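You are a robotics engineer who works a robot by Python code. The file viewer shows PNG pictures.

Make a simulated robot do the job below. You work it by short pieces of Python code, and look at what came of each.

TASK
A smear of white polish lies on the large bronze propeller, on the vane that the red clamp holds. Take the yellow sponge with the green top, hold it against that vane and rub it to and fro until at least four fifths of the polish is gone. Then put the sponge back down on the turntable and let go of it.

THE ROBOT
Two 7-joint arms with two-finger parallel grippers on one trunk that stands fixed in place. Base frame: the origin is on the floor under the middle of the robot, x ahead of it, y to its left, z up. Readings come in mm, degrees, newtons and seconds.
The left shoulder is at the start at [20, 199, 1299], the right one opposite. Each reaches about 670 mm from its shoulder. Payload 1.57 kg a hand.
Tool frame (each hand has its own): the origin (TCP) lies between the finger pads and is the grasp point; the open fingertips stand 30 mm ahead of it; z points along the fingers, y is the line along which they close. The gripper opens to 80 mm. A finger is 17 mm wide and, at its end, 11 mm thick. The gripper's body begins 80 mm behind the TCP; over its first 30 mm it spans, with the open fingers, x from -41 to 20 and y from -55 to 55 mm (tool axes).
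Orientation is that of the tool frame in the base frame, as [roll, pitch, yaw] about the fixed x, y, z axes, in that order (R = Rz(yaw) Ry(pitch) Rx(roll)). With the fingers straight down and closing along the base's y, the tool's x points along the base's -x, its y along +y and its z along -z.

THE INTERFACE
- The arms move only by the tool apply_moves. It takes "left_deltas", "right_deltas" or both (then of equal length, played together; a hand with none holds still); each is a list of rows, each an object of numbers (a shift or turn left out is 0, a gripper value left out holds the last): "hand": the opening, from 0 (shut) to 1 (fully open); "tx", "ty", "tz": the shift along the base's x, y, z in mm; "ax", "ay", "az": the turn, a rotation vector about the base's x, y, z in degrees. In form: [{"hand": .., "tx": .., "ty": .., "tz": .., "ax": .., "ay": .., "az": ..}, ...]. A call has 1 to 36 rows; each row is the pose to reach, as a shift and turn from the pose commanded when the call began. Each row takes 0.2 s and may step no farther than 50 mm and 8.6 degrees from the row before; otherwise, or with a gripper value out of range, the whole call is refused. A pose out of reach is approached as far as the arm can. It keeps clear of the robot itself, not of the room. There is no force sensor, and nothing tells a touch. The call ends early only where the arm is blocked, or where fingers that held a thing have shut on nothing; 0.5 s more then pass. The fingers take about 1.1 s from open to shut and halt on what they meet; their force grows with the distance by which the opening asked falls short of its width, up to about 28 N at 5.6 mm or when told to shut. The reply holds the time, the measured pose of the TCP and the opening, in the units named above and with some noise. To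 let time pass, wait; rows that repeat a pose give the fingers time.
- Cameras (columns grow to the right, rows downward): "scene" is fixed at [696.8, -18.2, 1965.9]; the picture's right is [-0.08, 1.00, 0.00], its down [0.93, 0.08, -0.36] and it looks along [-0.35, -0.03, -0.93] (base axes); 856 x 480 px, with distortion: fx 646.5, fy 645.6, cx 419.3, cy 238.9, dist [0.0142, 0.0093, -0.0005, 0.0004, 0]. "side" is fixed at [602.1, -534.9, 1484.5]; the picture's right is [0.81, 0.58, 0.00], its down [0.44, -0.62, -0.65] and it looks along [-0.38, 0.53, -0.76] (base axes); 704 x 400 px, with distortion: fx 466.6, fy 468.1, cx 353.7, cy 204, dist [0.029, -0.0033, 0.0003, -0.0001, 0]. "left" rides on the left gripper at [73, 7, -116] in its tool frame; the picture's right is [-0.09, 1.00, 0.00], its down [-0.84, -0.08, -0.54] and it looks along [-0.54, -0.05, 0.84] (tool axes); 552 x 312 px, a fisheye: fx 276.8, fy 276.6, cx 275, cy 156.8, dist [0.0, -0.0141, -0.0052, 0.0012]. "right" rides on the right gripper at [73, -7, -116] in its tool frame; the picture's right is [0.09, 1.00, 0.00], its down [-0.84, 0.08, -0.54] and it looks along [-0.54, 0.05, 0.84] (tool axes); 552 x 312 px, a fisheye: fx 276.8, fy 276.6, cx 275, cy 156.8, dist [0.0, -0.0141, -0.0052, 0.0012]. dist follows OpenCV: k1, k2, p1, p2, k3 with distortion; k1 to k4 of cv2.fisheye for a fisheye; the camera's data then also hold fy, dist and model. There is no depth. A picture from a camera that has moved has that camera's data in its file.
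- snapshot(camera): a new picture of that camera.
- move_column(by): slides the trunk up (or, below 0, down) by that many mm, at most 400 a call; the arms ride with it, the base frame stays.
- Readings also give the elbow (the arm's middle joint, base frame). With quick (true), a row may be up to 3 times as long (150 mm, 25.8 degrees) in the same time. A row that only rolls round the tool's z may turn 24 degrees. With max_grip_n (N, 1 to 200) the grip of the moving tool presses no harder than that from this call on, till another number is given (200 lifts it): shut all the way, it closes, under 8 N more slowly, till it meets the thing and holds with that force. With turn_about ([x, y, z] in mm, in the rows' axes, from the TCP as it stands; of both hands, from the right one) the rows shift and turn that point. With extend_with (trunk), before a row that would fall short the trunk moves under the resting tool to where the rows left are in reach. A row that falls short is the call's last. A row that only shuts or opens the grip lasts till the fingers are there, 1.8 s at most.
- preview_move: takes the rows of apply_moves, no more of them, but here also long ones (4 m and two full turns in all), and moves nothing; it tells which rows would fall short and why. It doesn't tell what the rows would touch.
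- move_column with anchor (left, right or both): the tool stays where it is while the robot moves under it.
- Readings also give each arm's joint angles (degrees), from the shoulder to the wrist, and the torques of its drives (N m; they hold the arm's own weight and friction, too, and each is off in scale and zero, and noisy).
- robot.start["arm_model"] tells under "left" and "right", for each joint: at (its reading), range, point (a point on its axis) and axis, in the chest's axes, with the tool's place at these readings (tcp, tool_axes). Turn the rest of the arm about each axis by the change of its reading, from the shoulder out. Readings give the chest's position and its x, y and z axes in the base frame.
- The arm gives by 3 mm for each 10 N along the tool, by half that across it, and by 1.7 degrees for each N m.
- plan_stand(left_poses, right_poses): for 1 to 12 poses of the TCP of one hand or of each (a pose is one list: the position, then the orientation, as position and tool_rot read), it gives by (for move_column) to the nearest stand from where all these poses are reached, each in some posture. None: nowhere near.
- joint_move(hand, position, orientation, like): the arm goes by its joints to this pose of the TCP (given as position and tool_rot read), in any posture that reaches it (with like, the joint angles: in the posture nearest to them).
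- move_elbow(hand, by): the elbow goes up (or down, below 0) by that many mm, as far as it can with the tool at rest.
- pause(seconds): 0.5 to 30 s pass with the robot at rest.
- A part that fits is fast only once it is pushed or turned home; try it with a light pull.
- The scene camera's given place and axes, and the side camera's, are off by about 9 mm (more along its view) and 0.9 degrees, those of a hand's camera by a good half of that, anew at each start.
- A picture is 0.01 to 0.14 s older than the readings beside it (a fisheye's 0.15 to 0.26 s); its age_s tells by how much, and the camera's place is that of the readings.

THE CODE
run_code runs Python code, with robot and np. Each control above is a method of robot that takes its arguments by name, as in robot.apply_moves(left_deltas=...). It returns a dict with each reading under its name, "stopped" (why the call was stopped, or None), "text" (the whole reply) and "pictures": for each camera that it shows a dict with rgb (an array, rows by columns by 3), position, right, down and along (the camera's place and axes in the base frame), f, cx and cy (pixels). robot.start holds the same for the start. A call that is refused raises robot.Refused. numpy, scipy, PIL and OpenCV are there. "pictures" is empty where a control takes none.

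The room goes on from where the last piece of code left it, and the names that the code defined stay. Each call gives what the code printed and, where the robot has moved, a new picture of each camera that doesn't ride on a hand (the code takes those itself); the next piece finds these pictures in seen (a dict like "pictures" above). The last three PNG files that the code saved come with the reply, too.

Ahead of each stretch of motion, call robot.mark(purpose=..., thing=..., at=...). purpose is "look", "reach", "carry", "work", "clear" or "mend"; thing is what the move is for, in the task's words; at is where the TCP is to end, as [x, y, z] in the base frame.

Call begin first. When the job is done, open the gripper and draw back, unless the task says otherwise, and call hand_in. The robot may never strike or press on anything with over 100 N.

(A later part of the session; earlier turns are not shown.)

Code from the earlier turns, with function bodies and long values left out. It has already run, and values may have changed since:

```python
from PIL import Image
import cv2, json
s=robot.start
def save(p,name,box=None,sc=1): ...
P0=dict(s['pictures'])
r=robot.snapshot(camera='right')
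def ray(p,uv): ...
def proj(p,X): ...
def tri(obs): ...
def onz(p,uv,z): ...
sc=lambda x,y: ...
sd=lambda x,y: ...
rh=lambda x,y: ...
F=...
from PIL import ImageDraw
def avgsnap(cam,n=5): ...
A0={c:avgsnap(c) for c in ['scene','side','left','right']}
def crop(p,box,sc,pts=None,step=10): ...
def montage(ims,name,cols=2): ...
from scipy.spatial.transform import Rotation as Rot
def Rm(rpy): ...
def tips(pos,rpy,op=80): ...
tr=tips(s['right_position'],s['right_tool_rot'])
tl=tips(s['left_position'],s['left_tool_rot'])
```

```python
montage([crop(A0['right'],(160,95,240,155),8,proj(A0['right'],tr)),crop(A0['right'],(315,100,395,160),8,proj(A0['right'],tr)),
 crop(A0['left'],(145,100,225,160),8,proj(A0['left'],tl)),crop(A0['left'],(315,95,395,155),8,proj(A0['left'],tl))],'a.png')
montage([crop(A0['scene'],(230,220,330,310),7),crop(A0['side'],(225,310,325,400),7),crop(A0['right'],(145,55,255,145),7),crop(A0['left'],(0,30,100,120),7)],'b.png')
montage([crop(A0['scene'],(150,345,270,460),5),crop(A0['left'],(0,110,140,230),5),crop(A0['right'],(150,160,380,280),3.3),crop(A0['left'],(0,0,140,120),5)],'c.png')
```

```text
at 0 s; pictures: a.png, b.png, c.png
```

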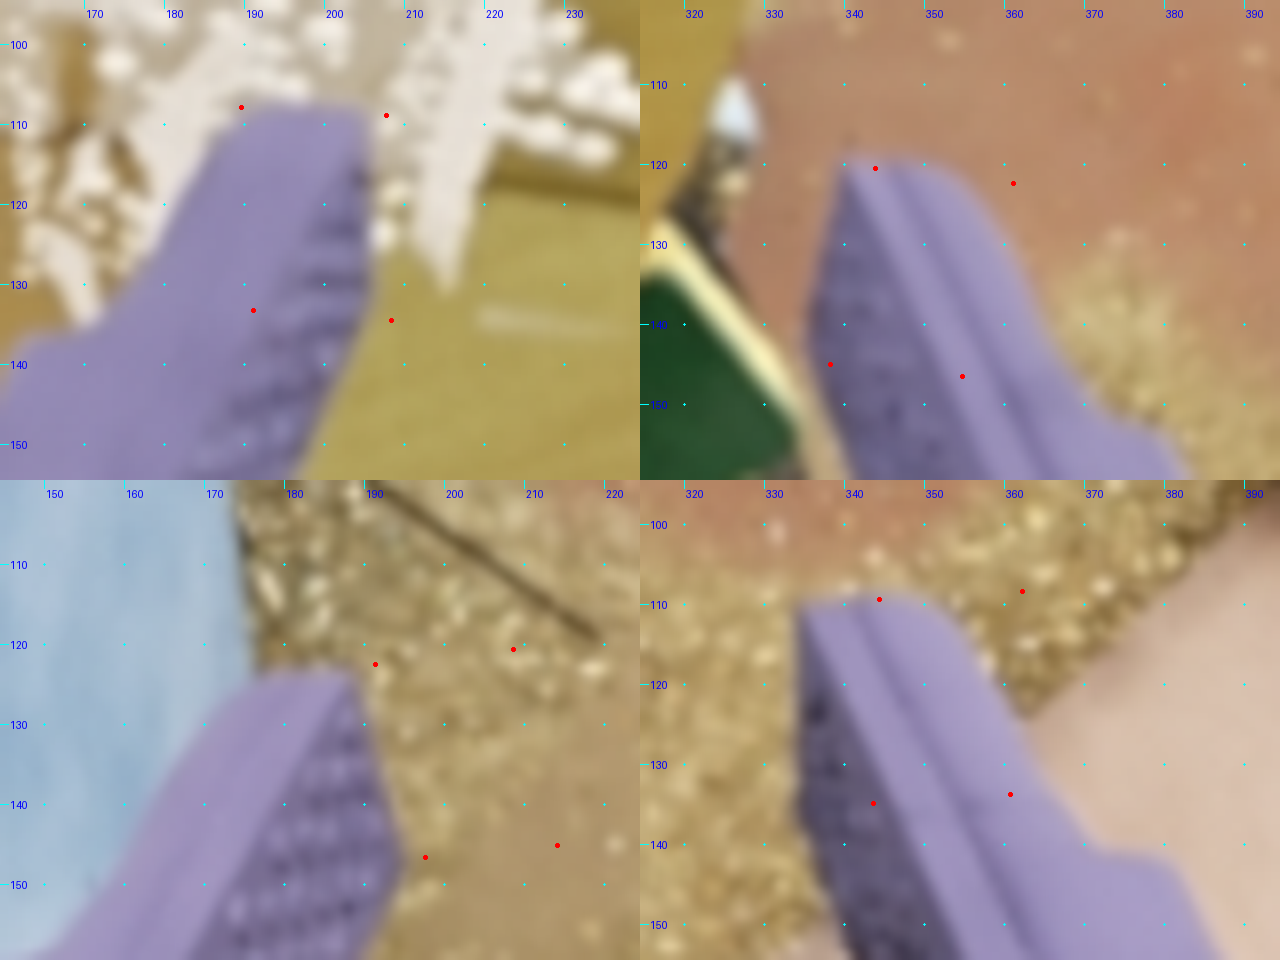

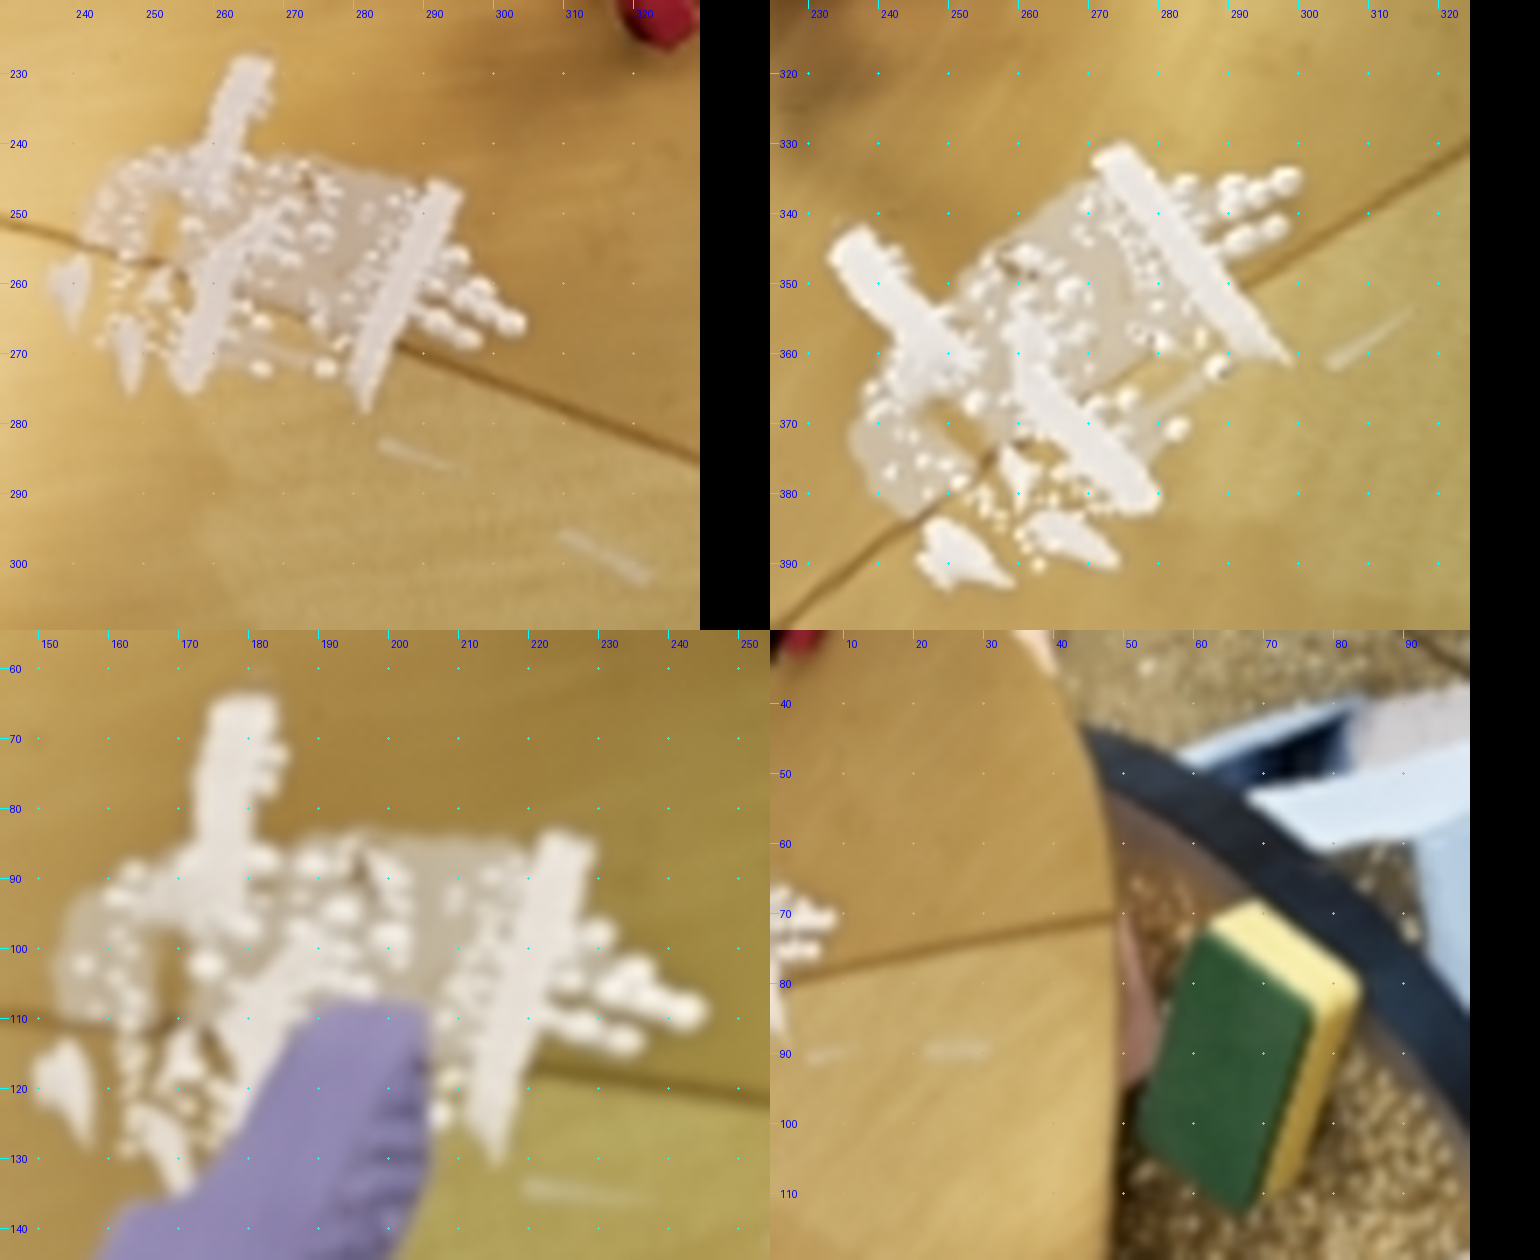

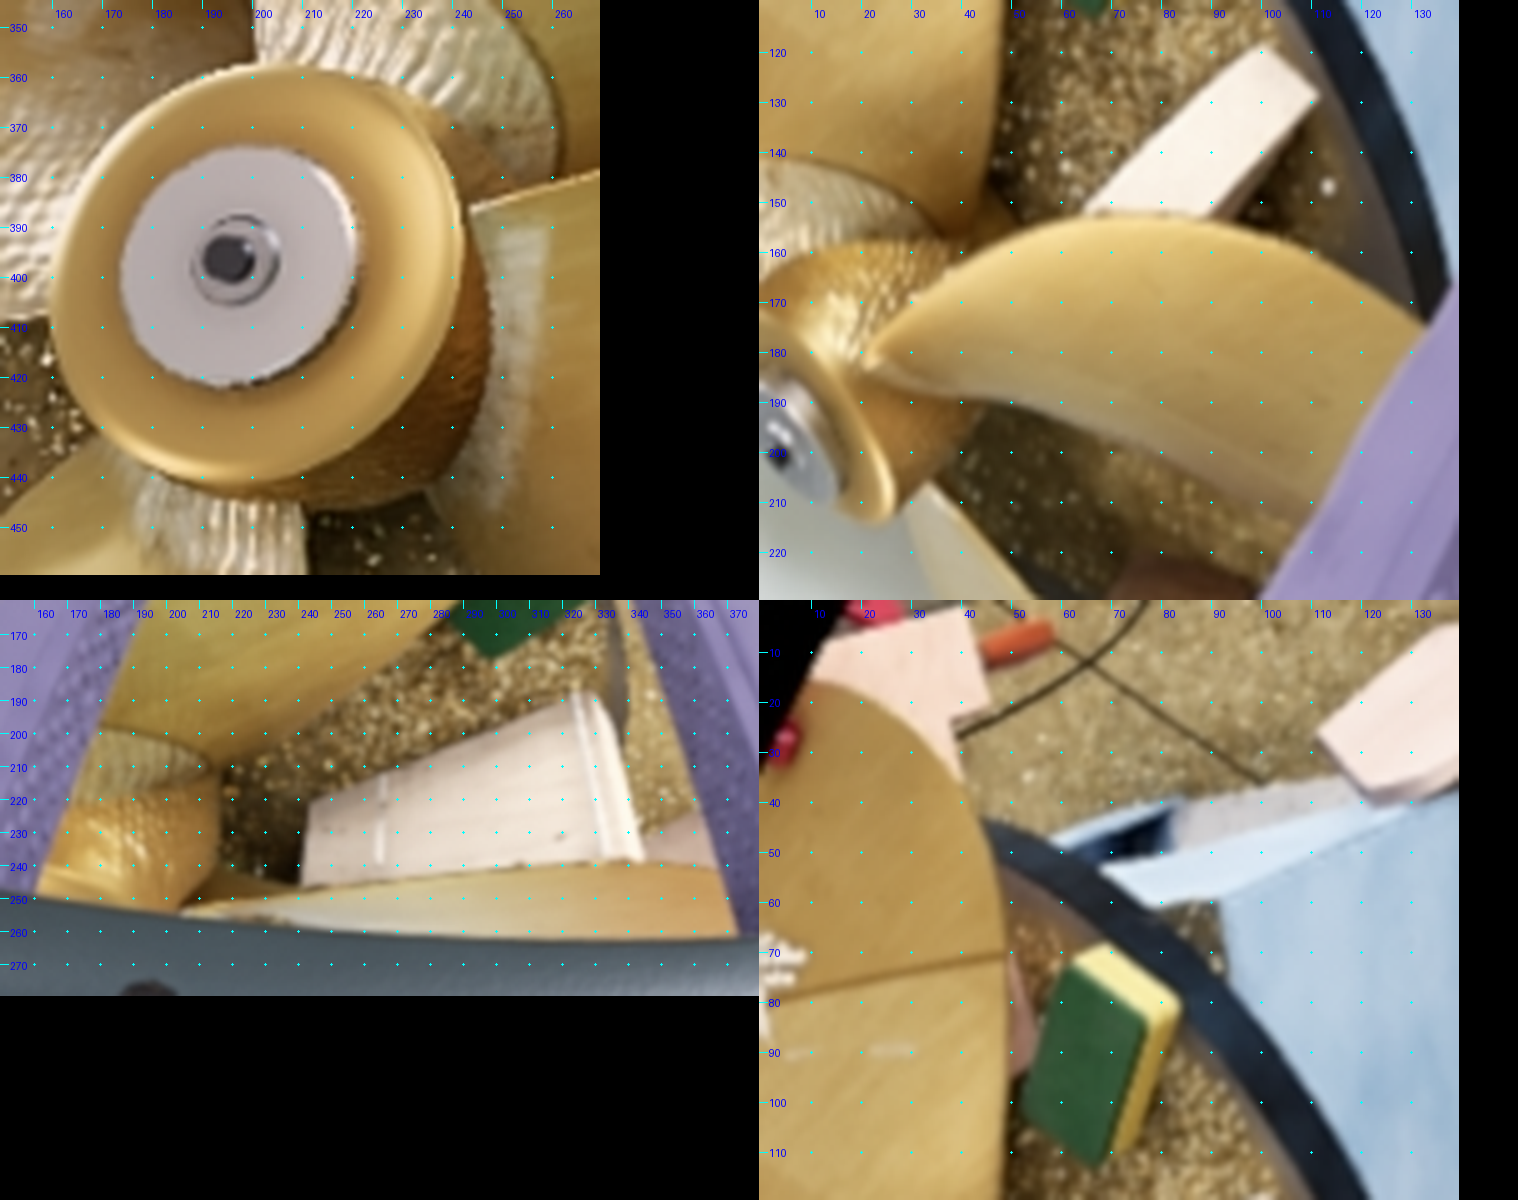

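```python
from scipy.optimize import least_squares
def adj(p,c):
    q=dict(p); B=np.stack([p['right'],p['down'],p['along']],1)
    U,_,Vt=np.linalg.svd(B);B=U@Vt
    q['position']=p['position']+B@c[:3]
    B2=B@Rot.from_rotvec(c[3:],degrees=True).as_matrix()
    q['right'],q['down'],q['along']=B2.T
    return q
def T(pos,rpy,l): return np.array(pos)+Rm(rpy)@np.array(l,float)
TR=lambda l:T([226.2,-265.9,935.6],[180,0,180],l); TL=lambda l:T([397.0,295.3,1009.4],[180,0,180],l)
V={'sc':('scene',A0['scene']),'sd':('side',A0['side']),'r0':('right',A0['right']),'l0':('left',A0['left'])}
known=[('sc',TR([-8.5,-40,30]),(285.7,189.5)),('sc',TR([-8.5,40,30]),(330.5,193)),('sc',TL([-8.5,-40,30]),(608.5,291.5)),
('sd',TR([-8.5,-40,30]),(244.7,247.3)),('sd',TR([8.5,40,30]),(273.3,208.3)),('sd',TR([-8.5,40,30]),(280.7,212.7)),
('sd',TL([8.5,40,30]),(523.3,45.3)),('sd',TL([-8.5,40,30]),(531.5,48)),
('r0',TR([8.5,-40,30]),(205.5,108)),('r0',TR([-8.5,-40,30]),(206.3,133)),('r0',TR([8.5,40,30]),(339.8,118.8)),('r0',TR([-8.5,40,30]),(334.7,143)),
('l0',TL([8.5,-40,30]),(188.5,122.3)),('l0',TL([-8.5,-40,30]),(195.3,146.5)),('l0',TL([8.5,40,30]),(333.8,109.7)),('l0',TL([-8.5,40,30]),(333.7,136))]
feat={
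'dotR':{'sc':(302.6,265.6),'sd':(298.2,335.2),'r0':(242.6,108.8),'l0':(7,70.7)},
'dot2':{'sc':(296.6,267.8),'sd':(296.6,341.9),'r0':(233.6,113.1),'l0':(4.7,75.3)},
'dot3':{'sc':(294.8,256.2),'sd':(283.8,336.2),'r0':(229.8,98)},
'dot4':{'sc':(257.5,251.6),'sd':(253.8,367),'r0':(173.8,102.3)},
'dot5':{'sc':(276,272),'sd':(288.4,362),'r0':(207,123.6)},
'dot6':{'sc':(275.2,253),'sd':(267.2,351),'r0':(200.3,98.3)},
'dot7':{'sc':(267,272.2),'sd':(282.7,370.7)},
'dot8':{'sc':(244.8,250),'sd':(241.8,376.8),'r0':(156.4,102.2)},
'top':{'sc':(265.7,228.5),'sd':(235.8,344.5),'r0':(179.3,64.8)},
'barT':{'sc':(293.2,246.5),'sd':(273.3,331.5),'r0':(225.5,84.7)},
'barB':{'sc':(281.8,278.3),'sd':(299,361.5),'r0':(215.4,131.2)},
'blobTip':{'sc':(240,266.7),'sd':(259.4,393),'r0':(157.5,128.8)},
'd1a':{'sc':(284,282.8),'sd':(304.3,361.9),'r0':(219.5,134.1),'l0':(5,90.8)},
'd2a':{'sc':(309.5,295.8),'sd':(332.2,347.8),'r0':(254.5,142),'l0':(21.7,89.6)},
'd2b':{'sc':(322.4,302.3),'sd':(345.3,342),'r0':(271,144.5),'l0':(30.8,89.5)},
'lineR':{'sc':(356.5,296),'sd':(356.3,311.2),'r0':(314.3,131.3),'l0':(48.7,70.3)},
'lineL':{'sc':(207.8,246.9),'r0':(109,109)},
'spA':{'sc':(363.2,305.5),'sd':(366.2,315),'r0':(316.5,131.8),'l0':(61.5,70.8)},
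'spB':{'sc':(380.2,325.5),'sd':(394.7,310.7),'r0':(335.2,155),'l0':(77.5,83.5)},
'spC':{'sc':(348.2,352.8),'sd':(405,353.8),'r0':(297.8,179),'l0':(67,114.3)},
'spD':{'sc':(330.8,333),'l0':(50.5,101.5)},
'hub':{'sc':(195,396.5),'l0':(3,200.5)},
'root2':{'sc':(243.5,386),'l0':(21,182),'r0':(204,254)},
}
cams=['scene','side','right','left']
def BA(V,known,feat,vb=True):
    names=list(feat); vs=[v for v in V if V[v][0] in('right','left')]
    X0=[tri([(V[v][1],uv) for v,uv in feat[n].items()])[0] for n in names]
    x0=np.r_[np.zeros(24+6*len(vs)),np.ravel(X0)]
    def un(x):
        C={c:x[6*i:6*i+6] for i,c in enumerate(cams)}
        E={v:x[24+6*i:30+6*i] for i,v in enumerate(vs)}
        Q={v:adj(V[v][1],C[V[v][0]]+E.get(v,0)) for v in V}
        return C,E,Q,x[24+6*len(vs):].reshape(-1,3)
    def f(x):
        C,E,Q,X=un(x);r=[]
        for c in cams:
            k=1 if c in('scene','side') else .6
            r+=list(C[c]/(k*np.array([6,6,10,.6,.6,.6])))
        for v in vs: r+=list(E[v]/np.array([.5,.5,.5,.08,.08,.08]))
        for v,Xk,uv in known: r+=list((proj(Q[v],Xk)-uv)/(.8 if v in('sc','sd') else 1.2))
        for n,Xn in zip(names,X):
            for v,uv in feat[n].items(): r+=list((proj(Q[v],Xn)-uv)/(.35 if n.startswith('dot') else .8))
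        return np.array(r)
    o=least_squares(f,x0,loss='soft_l1',f_scale=2)
    C,E,Q,X=un(o.x)
    if vb:
        print('cost',o.cost)
        for c in cams: print(c,C[c].round(2))
        print([ (v,(proj(Q[v],Xk)-uv).round(1).tolist()) for v,Xk,uv in known])
        for n,Xn in zip(names,X): print(n,Xn.round(1),{v:(proj(Q[v],Xn)-uv).round(1).tolist() for v,uv in feat[n].items()})
    return C,Q,dict(zip(names,X))
C,Q,X=BA(V,known,feat)
```

```text
cost 29.569972432663633
scene [ -1.44   4.07 -17.95  -0.6   -0.23   0.25]
side [-2.01  3.28 -4.4  -0.24 -0.1  -0.21]
right [ 1.01  0.85 -2.6  -0.08  0.27  0.06]
left [ 7.940e+00 -2.170e+00  1.086e+01 -2.000e-02 -1.000e-02  2.200e-01]
[('sc', [0.3, 0.1]), ('sc', [-1.0, -0.4]), ('sc', [-0.1, 0.2]), ('sd', [0.4, -0.5]), ('sd', [-0.8, 0.1]), ('sd', [-0.2, 0.5]), ('sd', [0.1, -0.2]), ('sd', [0.2, -0.2]), ('r0', [0.5, -0.2]), ('r0', [0.3, -0.1]), ('r0', [-0.2, 0.2]), ('r0', [-0.5, 0.2]), ('l0', [0.5, -0.2]), ('l0', [0.6, 1.4]), ('l0', [-0.2, -1.1]), ('l0', [-0.2, 0.1])]
dotR [ 310.8 -302.4  689.5] {'sc': [0.1, -0.0], 'sd': [-0.0, -0.1], 'r0': [-0.2, -0.0], 'l0': [0.2, 0.1]}
dot2 [ 317.6 -314.6  692.2] {'sc': [-0.3, -0.0], 'sd': [-0.1, -0.1], 'r0': [0.1, 0.1], 'l0': [0.2, -0.1]}
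dot3 [ 293.3 -320.5  695.1] {'sc': [0.1, 0.0], 'sd': [0.0, -0.0], 'r0': [-0.1, -0.0]}
dot4 [ 296.  -395.6  715. ] {'sc': [-0.5, 0.1], 'sd': [-0.1, -0.1], 'r0': [0.2, -0.0]}
dot5 [ 332.7 -352.5  701.2] {'sc': [0.3, 0.1], 'sd': [0.0, -0.0], 'r0': [-0.2, -0.0]}
dot6 [ 292.2 -360.2  705.3] {'sc': [0.0, -0.2], 'sd': [0.2, 0.1], 'r0': [-0.1, -0.0]}
dot7 [ 336.  -370.4  705.6] {'sc': [0.0, 0.1], 'sd': [-0.1, -0.1]}
dot8 [ 294.4 -419.8  720.8] {'sc': [0.1, -0.7], 'sd': [0.3, 0.3], 'r0': [-0.0, 0.0]}
top [ 243.1 -385.6  714.2] {'sc': [0.3, 0.0], 'sd': [-0.4, 0.1], 'r0': [0.1, 0.2]}
barT [ 273.2 -326.2  698.4] {'sc': [0.1, 0.0], 'sd': [-0.3, 0.1], 'r0': [0.1, 0.1]}
barB [ 345.5 -340.3  698.4] {'sc': [-0.4, 0.5], 'sd': [-0.1, -0.4], 'r0': [0.0, -0.2]}
blobTip [ 334.7 -422.1  722.6] {'sc': [0.2, 0.7], 'sd': [-0.3, -0.3], 'r0': [-0.2, -0.1]}
d1a [ 352.6 -334.9  693.9] {'sc': [-0.0, 0.1], 'sd': [0.1, 0.1], 'r0': [0.1, -0.1], 'l0': [-0.3, -0.1]}
d2a [ 371.5 -281.8  676.4] {'sc': [0.0, 0.0], 'sd': [-0.0, 0.3], 'r0': [0.4, -0.2], 'l0': [-0.4, 0.2]}
d2b [ 380.9 -255.3  665.6] {'sc': [-0.1, 0.1], 'sd': [-0.1, 0.0], 'r0': [0.1, 0.2], 'l0': [-0.0, -0.4]}
lineR [ 357.4 -186.5  650.5] {'sc': [0.4, -0.0], 'sd': [0.1, -0.1], 'r0': [-0.4, 0.0], 'l0': [-0.1, -0.1]}
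lineL [ 300.2 -491.3  735.3] {'sc': [0.2, 0.1], 'r0': [-0.1, -0.0]}
spA [ 371.2 -173.5  624. ] {'sc': [0.2, 0.3], 'sd': [-0.5, 1.2], 'r0': [1.4, 0.1], 'l0': [-0.8, -0.1]}
spB [ 412.8 -132.   627.3] {'sc': [0.3, 0.4], 'sd': [-0.2, 0.5], 'r0': [0.8, -0.5], 'l0': [-0.7, 0.5]}
spC [ 475.7 -194.8  628. ] {'sc': [-0.6, 0.2], 'sd': [-0.2, -0.2], 'r0': [0.3, 0.2], 'l0': [0.3, -0.3]}
spD [ 435.2 -235.8  629.3] {'sc': [-0.2, -0.7], 'l0': [0.7, 0.5]}
hub [ 602.6 -436.9  795.9] {'sc': [-0.1, -0.3], 'l0': [0.5, 0.2]}
root2 [ 575.  -363.9  750.3] {'sc': [1.0, 1.1], 'l0': [-1.9, -0.6], 'r0': [-0.5, 0.0]}
at 0 s; pictures: none, as the robot has not moved
```

```python
def onvert(p,uv,xy):
    d=ray(p,uv); t=((np.array(xy)-p['position'][:2])@d[:2])/(d[:2]@d[:2]); return p['position']+t*d
print(onvert(Q['l0'],(69,67.3),X['spA'][:2]),onvert(Q['l0'],(84.7,79.7),X['spB'][:2]),onvert(Q['l0'],(73.5,110),X['spC'][:2]),onvert(Q['sd'],(403,359.5),X['spC'][:2]),onvert(Q['r0'],(317,125),X['spA'][:2]))
# vane edge: scene contour against left contour / side contour / right contour
def match(pa,uv,pb,poly,zr=(600,800)):
    zs=np.arange(*zr,.25); P=np.array([onz(pa,uv,z) for z in zs]); U=proj(pb,P)
    poly=np.array(poly,float); D=np.concatenate([np.linspace(a,b,60) for a,b in zip(poly[:-1],poly[1:])])
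    d=np.linalg.norm(U[:,None]-D[None],axis=2).min(1); i=d.argmin(); return P[i].round(1),round(d[i],2)
lp=[(40,37),(44,44),(47,53),(48.3,60),(49,70),(49.3,80),(49.3,90),(49,100),(48.3,110),(47.6,120),(46.5,130),(45,140),(43,150)]
e1=np.array([1,1,0])/2**.5; e2=np.array([1,-1,0])/2**.5
spc=np.mean([X[k] for k in('spA','spB','spC','spD')],0);print('sponge',spc)
for uv in [(356.5,296),(349,307.5),(340.5,319.5),(331,331),(320,344),(308,357)]:
    P,d=match(Q['sc'],uv,Q['l0'],lp); print(P,d,'across',((P-spc)@e1).round(1),'along',((P-spc)@e2).round(1))
for uv in [(356.3,311.2),(362,321),(369,335),(375,349),(380,362),(383,370)]:
    P,d=match(Q['sd'],uv,Q['l0'],lp); print('sd',P,d,'across',((P-spc)@e1).round(1),'along',((P-spc)@e2).round(1))
rp=[(204,253),(240,246.5),(280,242.5),(320,239.5),(345,238.5),(366,240.5)]
for uv in [(270,379),(300,372),(330,367.5),(360,366),(390,370),(410,381)]:
    P,d=match(Q['sc'],uv,Q['r0'],rp,(600,900)); print('v2',P,d,'across',((P-spc)@e1).round(1),'along',((P-spc)@e2).round(1))
ks=[k for k in X if k[:2] not in('sp','hu','ro')]
PP=np.array([X[k] for k in ks])
def bas(x,y):
    x=(np.array(x)-300)/100;y=(np.array(y)+365)/100
    return np.stack([1+0*x,x,y,x*x,x*y,y*y],-1)
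co=np.linalg.lstsq(bas(PP[:,0],PP[:,1]),PP[:,2],rcond=None)[0];print(co,(bas(PP[:,0],PP[:,1])@co-PP[:,2]).round(1))
print('clamp',tri([(Q['sc'],sc(588,255)),(Q['sd'],sd(418,195)),(Q['r0'],rh(553,96))]),tri([(Q['sc'],(296.5,184)),(Q['sd'],sd(183,188))]))
```

```text
[ 373.51697123 -173.23640989  592.12342429] [ 414.01511129 -131.73628999  595.4777836 ] [ 477.43215297 -194.32266601  602.01538879] [ 474.62892522 -195.23700072  599.31793641] [ 370.36959778 -171.71001285  597.9157331 ]
sponge [ 423.72576283 -184.01437311  627.16488408]
[ 356.7 -187.7  647.5] 0.02 across -50.0 along -44.8
[ 382.3 -201.1  644.8] 0.02 across -41.4 along -17.2
[ 409.2 -216.1  643.5] 0.03 across -33.0 along 12.4
[ 434.9 -233.3  642. ] 0.02 across -26.9 along 42.8
[ 464.2 -252.4  643.5] 0.0 across -19.7 along 77.0
[ 493.4 -273.   646.2] 0.0 across -13.7 along 112.2
sd [ 356.9 -186.2  649.2] 0.06 across -48.8 along -45.7
sd [ 377.4 -196.   647.8] 0.05 across -41.2 along -24.3
sd [ 404.1 -210.9  646. ] 0.07 across -32.9 along 5.1
sd [ 428.4 -226.4  644.5] 0.03 across -26.7 along 33.3
sd [ 449.4 -241.2  644. ] 0.05 across -22.3 along 58.6
sd [ 461.9 -250.2  644. ] 0.06 across -19.8 along 73.8
v2 [ 556.1 -319.6  746.5] 0.25 across -2.3 along 189.5
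v2 [ 538.6 -265.3  745.2] 0.19 across 23.8 along 138.7
v2 [ 525.7 -209.9  744.5] 0.25 across 53.8 along 90.4
v2 [ 518.2 -153.5  743. ] 0.12 across 88.4 along 45.2
v2 [520.7 -96.1 739. ] 0.1 across 130.7 along 6.4
v2 [536.8 -56.7 728. ] 1.45 across 170.0 along -10.1
[ 7.06467755e+02 -5.14500729e+00 -2.45505245e+01 -3.22148432e-03
 -9.48972053e+00 -1.96660211e-01] [ 0.3  0.   1.  -0.9  0.1  0.4  0.6 -0.9 -0.9  0.9 -1.4 -2.1  1.   0.2
  1.1 -1.2  1.9]
clamp (array([ 216.8845078 , -262.29186958,  702.31325271]), [[0.1, 0.0], [-0.7, 0.3], [0.8, 0.6]]) (array([ 143.97731036, -331.7841225 ,  733.77908817]), [[-0.1, -0.3], [0.3, 0.2]])
at 0 s; pictures: none, as the robot has not moved
```

```python
def onplane(p,uv,P,n):
    d=ray(p,uv); return p['position']+d*((np.array(P)-p['position'])@n)/(d@n)
R0=Rm([180,0,180]);p0=TR([0,0,0])
for uv in [(339.8,118.8),(350,119.5),(357,123),(361,130),(366,143),(372,150),(380,153),(384,160),(400,190),(415,217),(425,245),(402,247)]:
    print(uv,(R0.T@(onplane(Q['r0'],uv,TR([8.5,0,0]),R0[:,0])-p0)).round(1))
loc=lambda P:np.array([(P-spc)@e1,(P-spc)@e2,P[2]]).round(1)
print('block',[loc(onz(Q['l0'],uv,597)) for uv in[(50,70),(55,88),(53,93),(49,95)]])
rim=[onz(Q['l0'],uv,597) for uv in[(48,53),(60,60.5),(90,91),(100,103),(120,141),(132,174)]]+[onz(Q['sd'],uv,597) for uv in[(400,320.5),(420,323.7)]]+[onz(Q['sc'],uv,597) for uv in[(358,299),(380,332),(390,356),(53,440),(55,415),(55,470)]]
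rim=np.array(rim);o=least_squares(lambda c:np.hypot(*(rim[:,:2]-c[:2]).T)-c[2],[600,-437,360]);print(o.x,o.fun.round(1))
def rpy(R): return Rot.from_matrix(R).as_euler('xyz',degrees=True).round(2).tolist()
def RV(v): return Rot.from_rotvec(v,degrees=True).as_matrix()
def zs(x,y): return bas(x,y)@co
def nrm(x,y):
    n=np.array([-(zs(x+1,y)-zs(x-1,y))/2,-(zs(x,y+1)-zs(x,y-1))/2,1]);return n/np.linalg.norm(n)
def tiltto(n):
    a=np.cross([0,0,1],n);return Rot.from_rotvec(a/np.linalg.norm(a)*np.arccos(n[2])).as_matrix()
for beta in(0,20,35):
  for yaw in (0,-20,-45):
    Rg=RV([0,0,-45])@RV([0,-beta,0])@R0
    poses=[[400,-160,637]+rpy(Rg),[400,-160,760]+rpy(Rg)]
    for x,y in[(260,-430),(330,-430),(260,-300),(330,-300)]:
        n=nrm(x,y);poses.append((np.array([x,y,zs(x,y)])+40*n).round(1).tolist()+rpy(tiltto(n)@RV([0,0,yaw])@RV([0,-beta,0])@R0))
    print(beta,yaw,robot.plan_stand(right_poses=poses)['text'])
montage([crop(A0['right'],(320,105,460,275),5),crop(A0['side'],(195,150,305,260),7)],'a.png')
```

```text
(339.8, 118.8) [ 8.5 40.2 30.3]
(350, 119.5) [ 8.5 46.9 30.9]
(357, 123) [ 8.5 50.4 26.9]
(361, 130) [ 8.5 50.4 17.8]
(366, 143) [ 8.5 48.9  2.8]
(372, 150) [ 8.5 50.2 -4. ]
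(380, 153) [ 8.5 54.  -6.3]
(384, 160) [  8.5  54.  -12.7]
(400, 190) [  8.5  53.8 -35.6]
(415, 217) [  8.5  54.4 -52. ]
(425, 245) [  8.5  52.9 -66.1]
(402, 247) [  8.5  43.  -66.4]
block [array([-82. ,  -5.8, 597. ]), array([-48.7,  29.5, 597. ]), array([-50.9,  46.8, 597. ]), array([-62.8,  60.8, 597. ])]
[ 602.17783409 -436.59664129  352.48715345] [-1.1 -1.1 -2.6  0.3 -2.9  0.4  2.1  1.8  0.2  0.7  2.  -0.1  0.3 -0.1]
0 0 by: -300.0
0 -20 by: -300.0
0 -45 by: -300.0
20 0 by: -300.0
20 -20 by: -300.0
20 -45 by: -300.0
35 0 by: -200.0
35 -20 by: -200.0
35 -45 by: -300.0
at 0 s; pictures: scene, side, a.png
```

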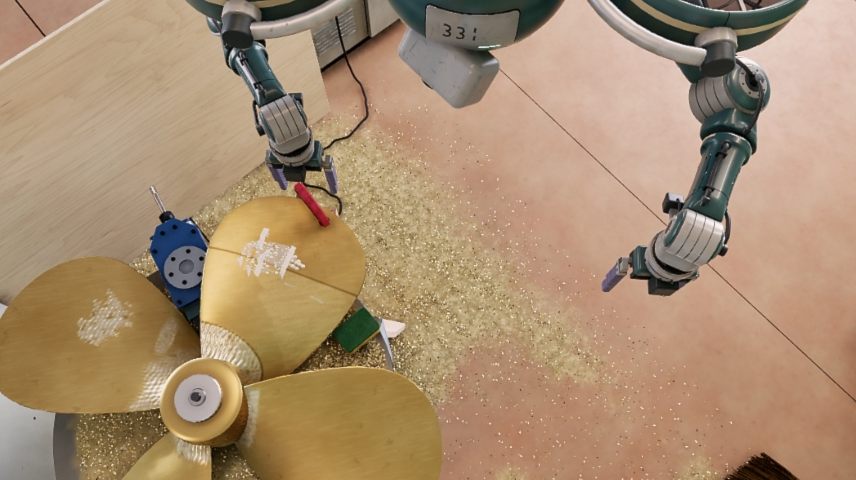

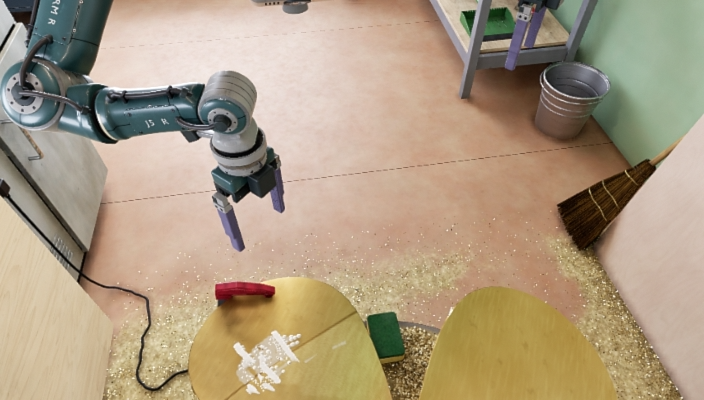

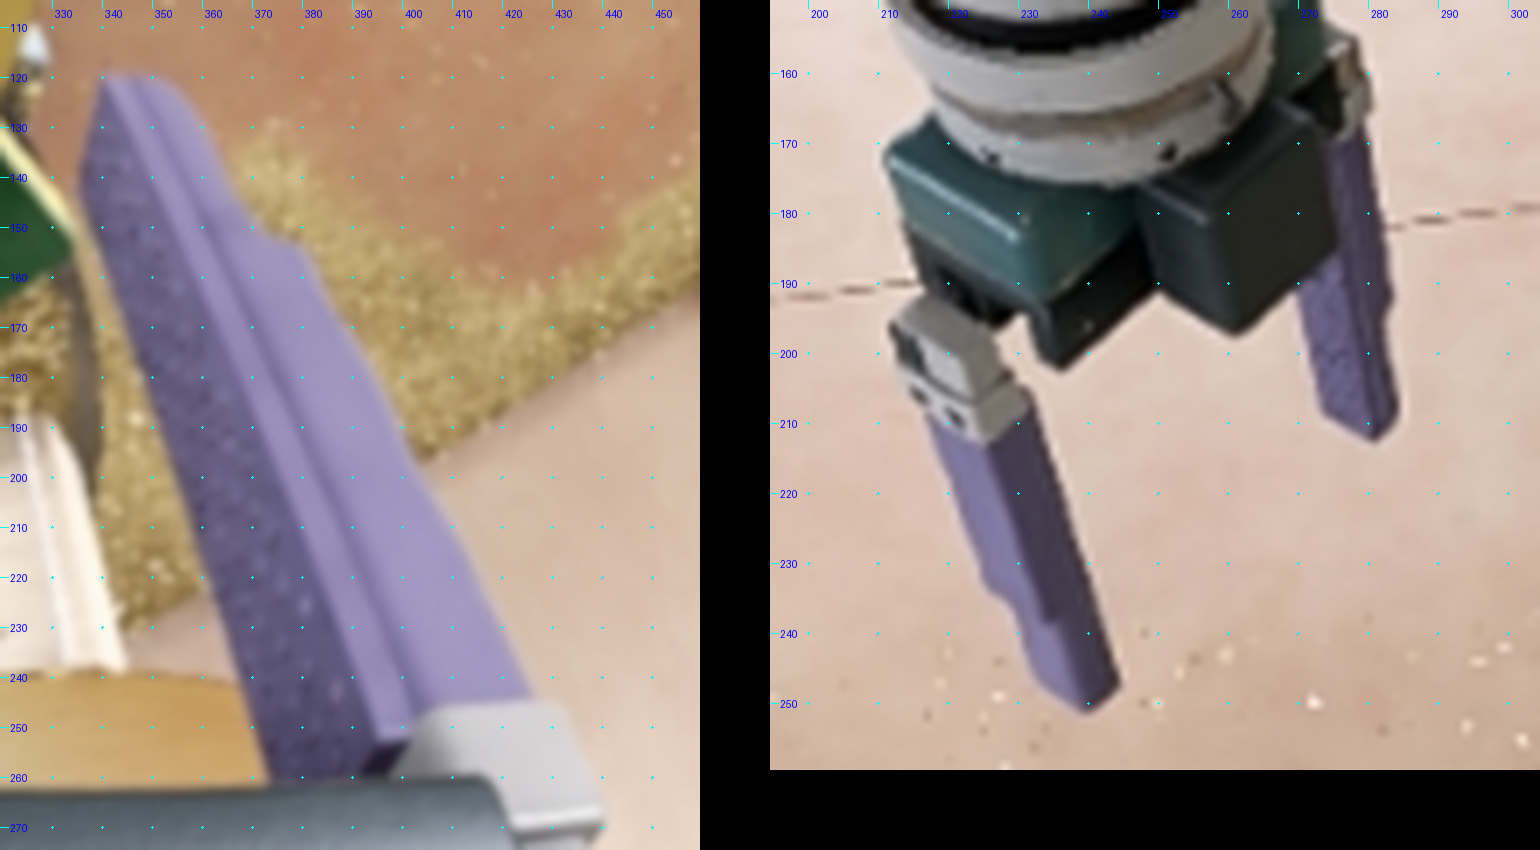

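```python
cmdP=np.array([226.2,-265.9,935.6]);cmdR=R0.copy()
LOG=[]
def mkrows(poses):
    rows=[]
    for q in poses:
        P,R=q[0],q[1]
        d=P-cmdP;v=Rot.from_matrix(R@cmdR.T).as_rotvec(degrees=True)
        r=dict(zip(['tx','ty','tz','ax','ay','az'],[round(float(a),3) for a in np.r_[d,v]]))
        if len(q)>2 and q[2] is not None: r['hand']=float(q[2])
        rows.append(r)
    return rows
def show(r): print({k:r[k] for k in r if k.startswith('right') or k in('time','stopped','chest position')})
def play(poses,**kw):
    global cmdP,cmdR
    r=robot.apply_moves(right_deltas=mkrows(poses),**kw)
    if r['stopped']:
        print('STOPPED',r['text']);cmdP=np.array(r['right_position']);cmdR=Rm(r['right_tool_rot'])
    else: cmdP,cmdR=np.array(poses[-1][0]),poses[-1][1]
    LOG.append((cmdP.copy(),cmdR.copy(),{k:v for k,v in r.items() if k!='pictures'}))
    return r
def slerp(Ra,Rb,t): return RV(Rot.from_matrix(Rb@Ra.T).as_rotvec(degrees=True)*t)@Ra
def ease(t): return .5*t+.5*(3*t*t-2*t**3)
def line(Pa,Ra,Pb,Rb,n): return [(Pa+(Pb-Pa)*ease(i/n),slerp(Ra,Rb,ease(i/n))) for i in range(1,n+1)]
def W(ac,al,z): 
    P=spc+ac*e1+al*e2;P[2]=z;return P
Rg=RV([0,0,-45])@RV([0,-30,0])@R0
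pre=W(10,-24,612)-110*Rg[:,2];print(pre)
DZ=float(round(cmdP[2]-pre[2]));print(DZ)
poses=line(cmdP,cmdR,pre+[0,0,DZ],Rg,9)
pv=robot.preview_move(right_deltas=mkrows(poses));print(pv['text'])
```

```text
[ 374.93539493 -121.08186958  707.26279442]
228.0
every row is in reach
at 0 s; pictures: scene, side
```

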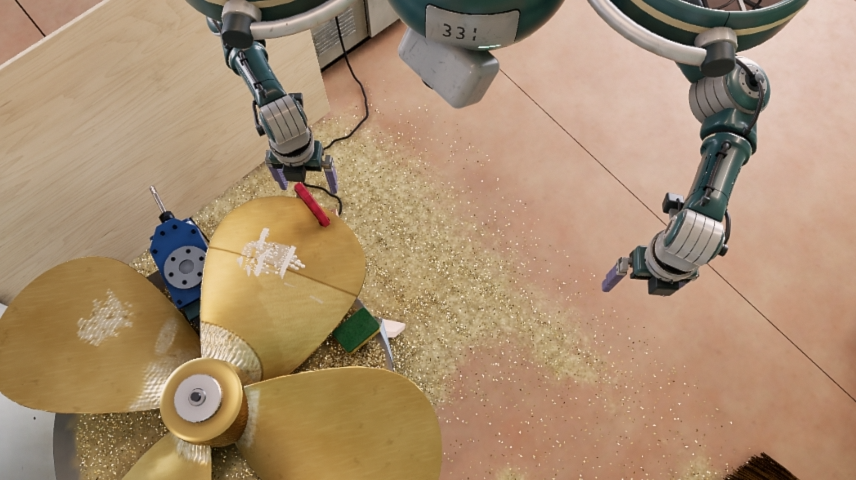

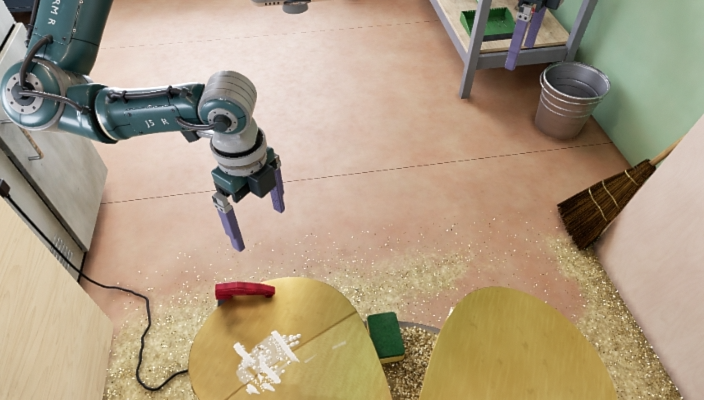

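```python
robot.mark(purpose='reach',thing='yellow sponge with the green top',at=pre.round(0).tolist())
r=play(poses);show(r)
if not r['stopped']:
    A1={c:avgsnap(c,2) for c in ['right']};r1=r
    r=robot.move_column(by=-DZ);show(r);cmdP=cmdP-[0,0,DZ]
    A2={c:avgsnap(c,4) for c in ['scene','side','left','right']};r2=r
    save(A1['right'],'a.png',None,2);save(A2['right'],'b.png',None,2.5);save(A2['left'],'c.png',None,2)
```

```text
{'stopped': None, 'time': 2.4, 'right_position': [375.0, -121.0, 936.4], 'right_tool_rot': [-179.9, 30.3, 135.1], 'right_opening': 79.9, 'right_joint angles': [23.8, 2.2, -41.8, 88.1, -13.1, -101.5, 81.2], 'right_joint torques': [6.07, -1.22, 1.04, 3.6, -0.53, 0.16, 0.09], 'right_elbow': [134.8, -191.4, 1088.8], "right joints allow a turn about the tool's z of": [90.0, -310.0], 'chest position': [-1.5, -0.7, 1298.3]}
{'stopped': None, 'time': 5.8, 'right_position': [375.2, -120.5, 708.1], 'right_tool_rot': [-180.0, 30.3, 135.1], 'right_opening': 79.9, 'right_joint angles': [24.1, 2.7, -42.4, 88.2, -12.3, -101.5, 81.8], 'right_joint torques': [5.86, -1.84, 1.09, 3.08, -0.46, 0.16, 0.12], 'right_elbow': [136.0, -195.7, 857.1], 'chest position': [-0.2, 0.6, 1071.1]}
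at 6 s; pictures: scene, side, a.png, b.png, c.png
```

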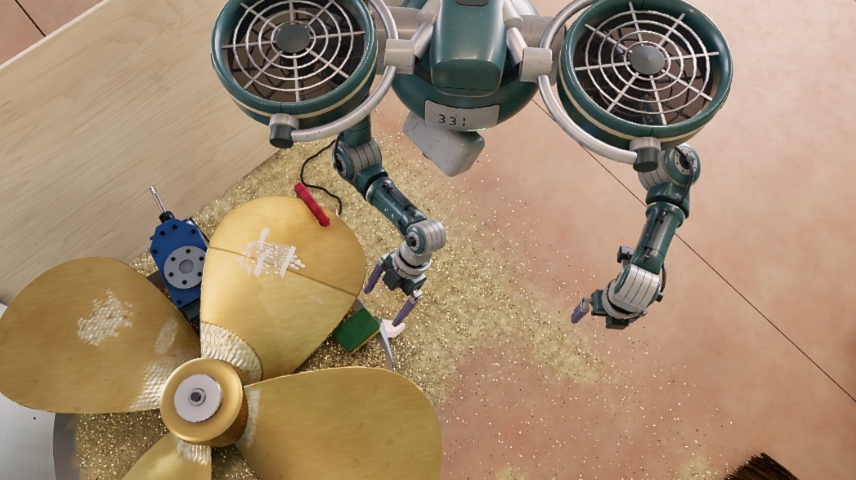

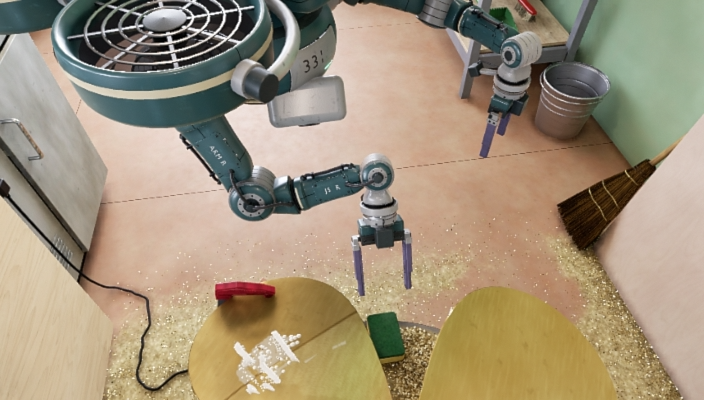

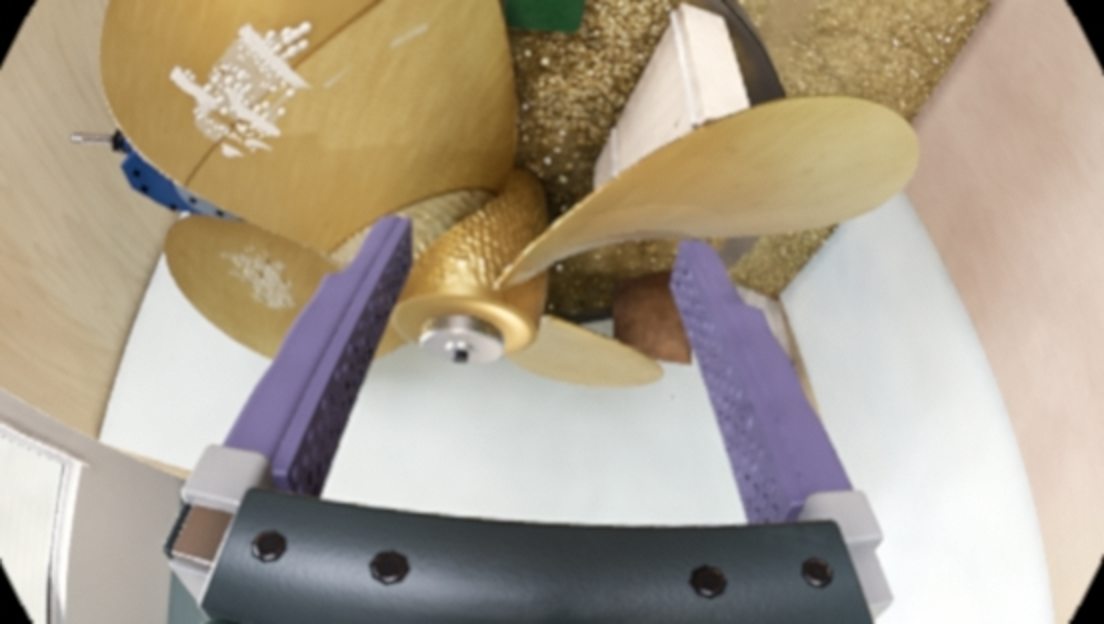

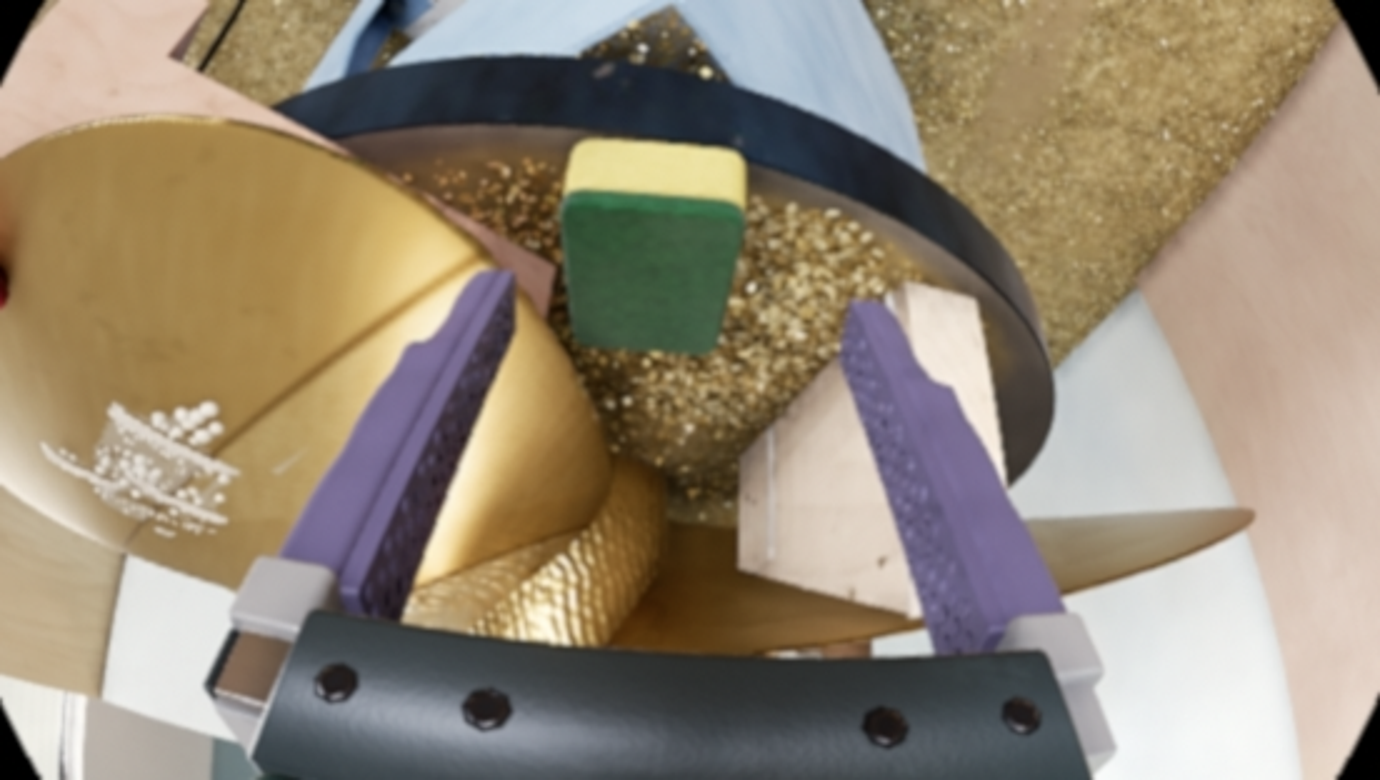

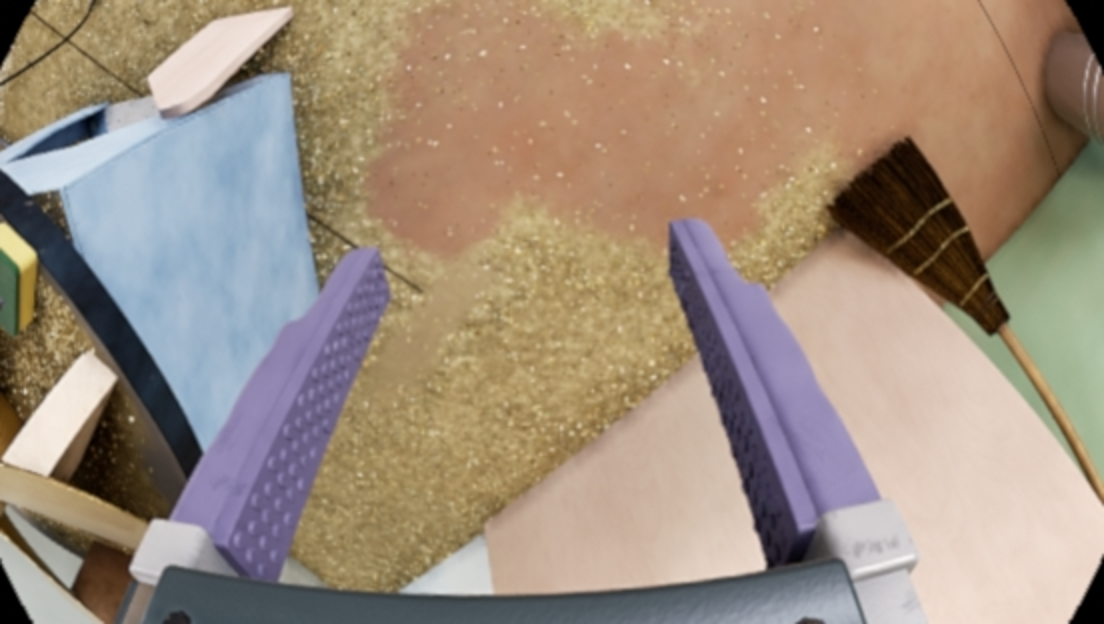

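```python
V['r1']=('right',A1['right']);V['r2']=('right',A2['right'])
q1=adj(A1['right'],C['right']);q2=adj(A2['right'],C['right'])
allp=np.array(list(X.values()))
edge=np.array([[356.9,-186.2,649.2],[377.4,-196,647.8],[404.1,-210.9,646],[428.4,-226.4,644.5],[449.4,-241.2,644]])
sb=np.array([np.r_[X[k][:2],597] for k in('spA','spB')])
crop(A2['right'],(170,40,320,170),8,proj(q2,np.r_[allp,edge,sb])).save('a.png')
t2=tips(r2['right_position'],r2['right_tool_rot'])
montage([crop(A1['right'],(75,0,225,105),6,proj(q1,allp)),crop(A2['right'],(5,140,130,230),7,proj(q2,allp)),crop(A2['scene'],(350,270,430,335),8,proj(Q['sc'],t2)),crop(A2['side'],(345,255,425,320),8,proj(Q['sd'],t2))],'b.png')
```

```text
at 6 s; pictures: a.png, b.png
```

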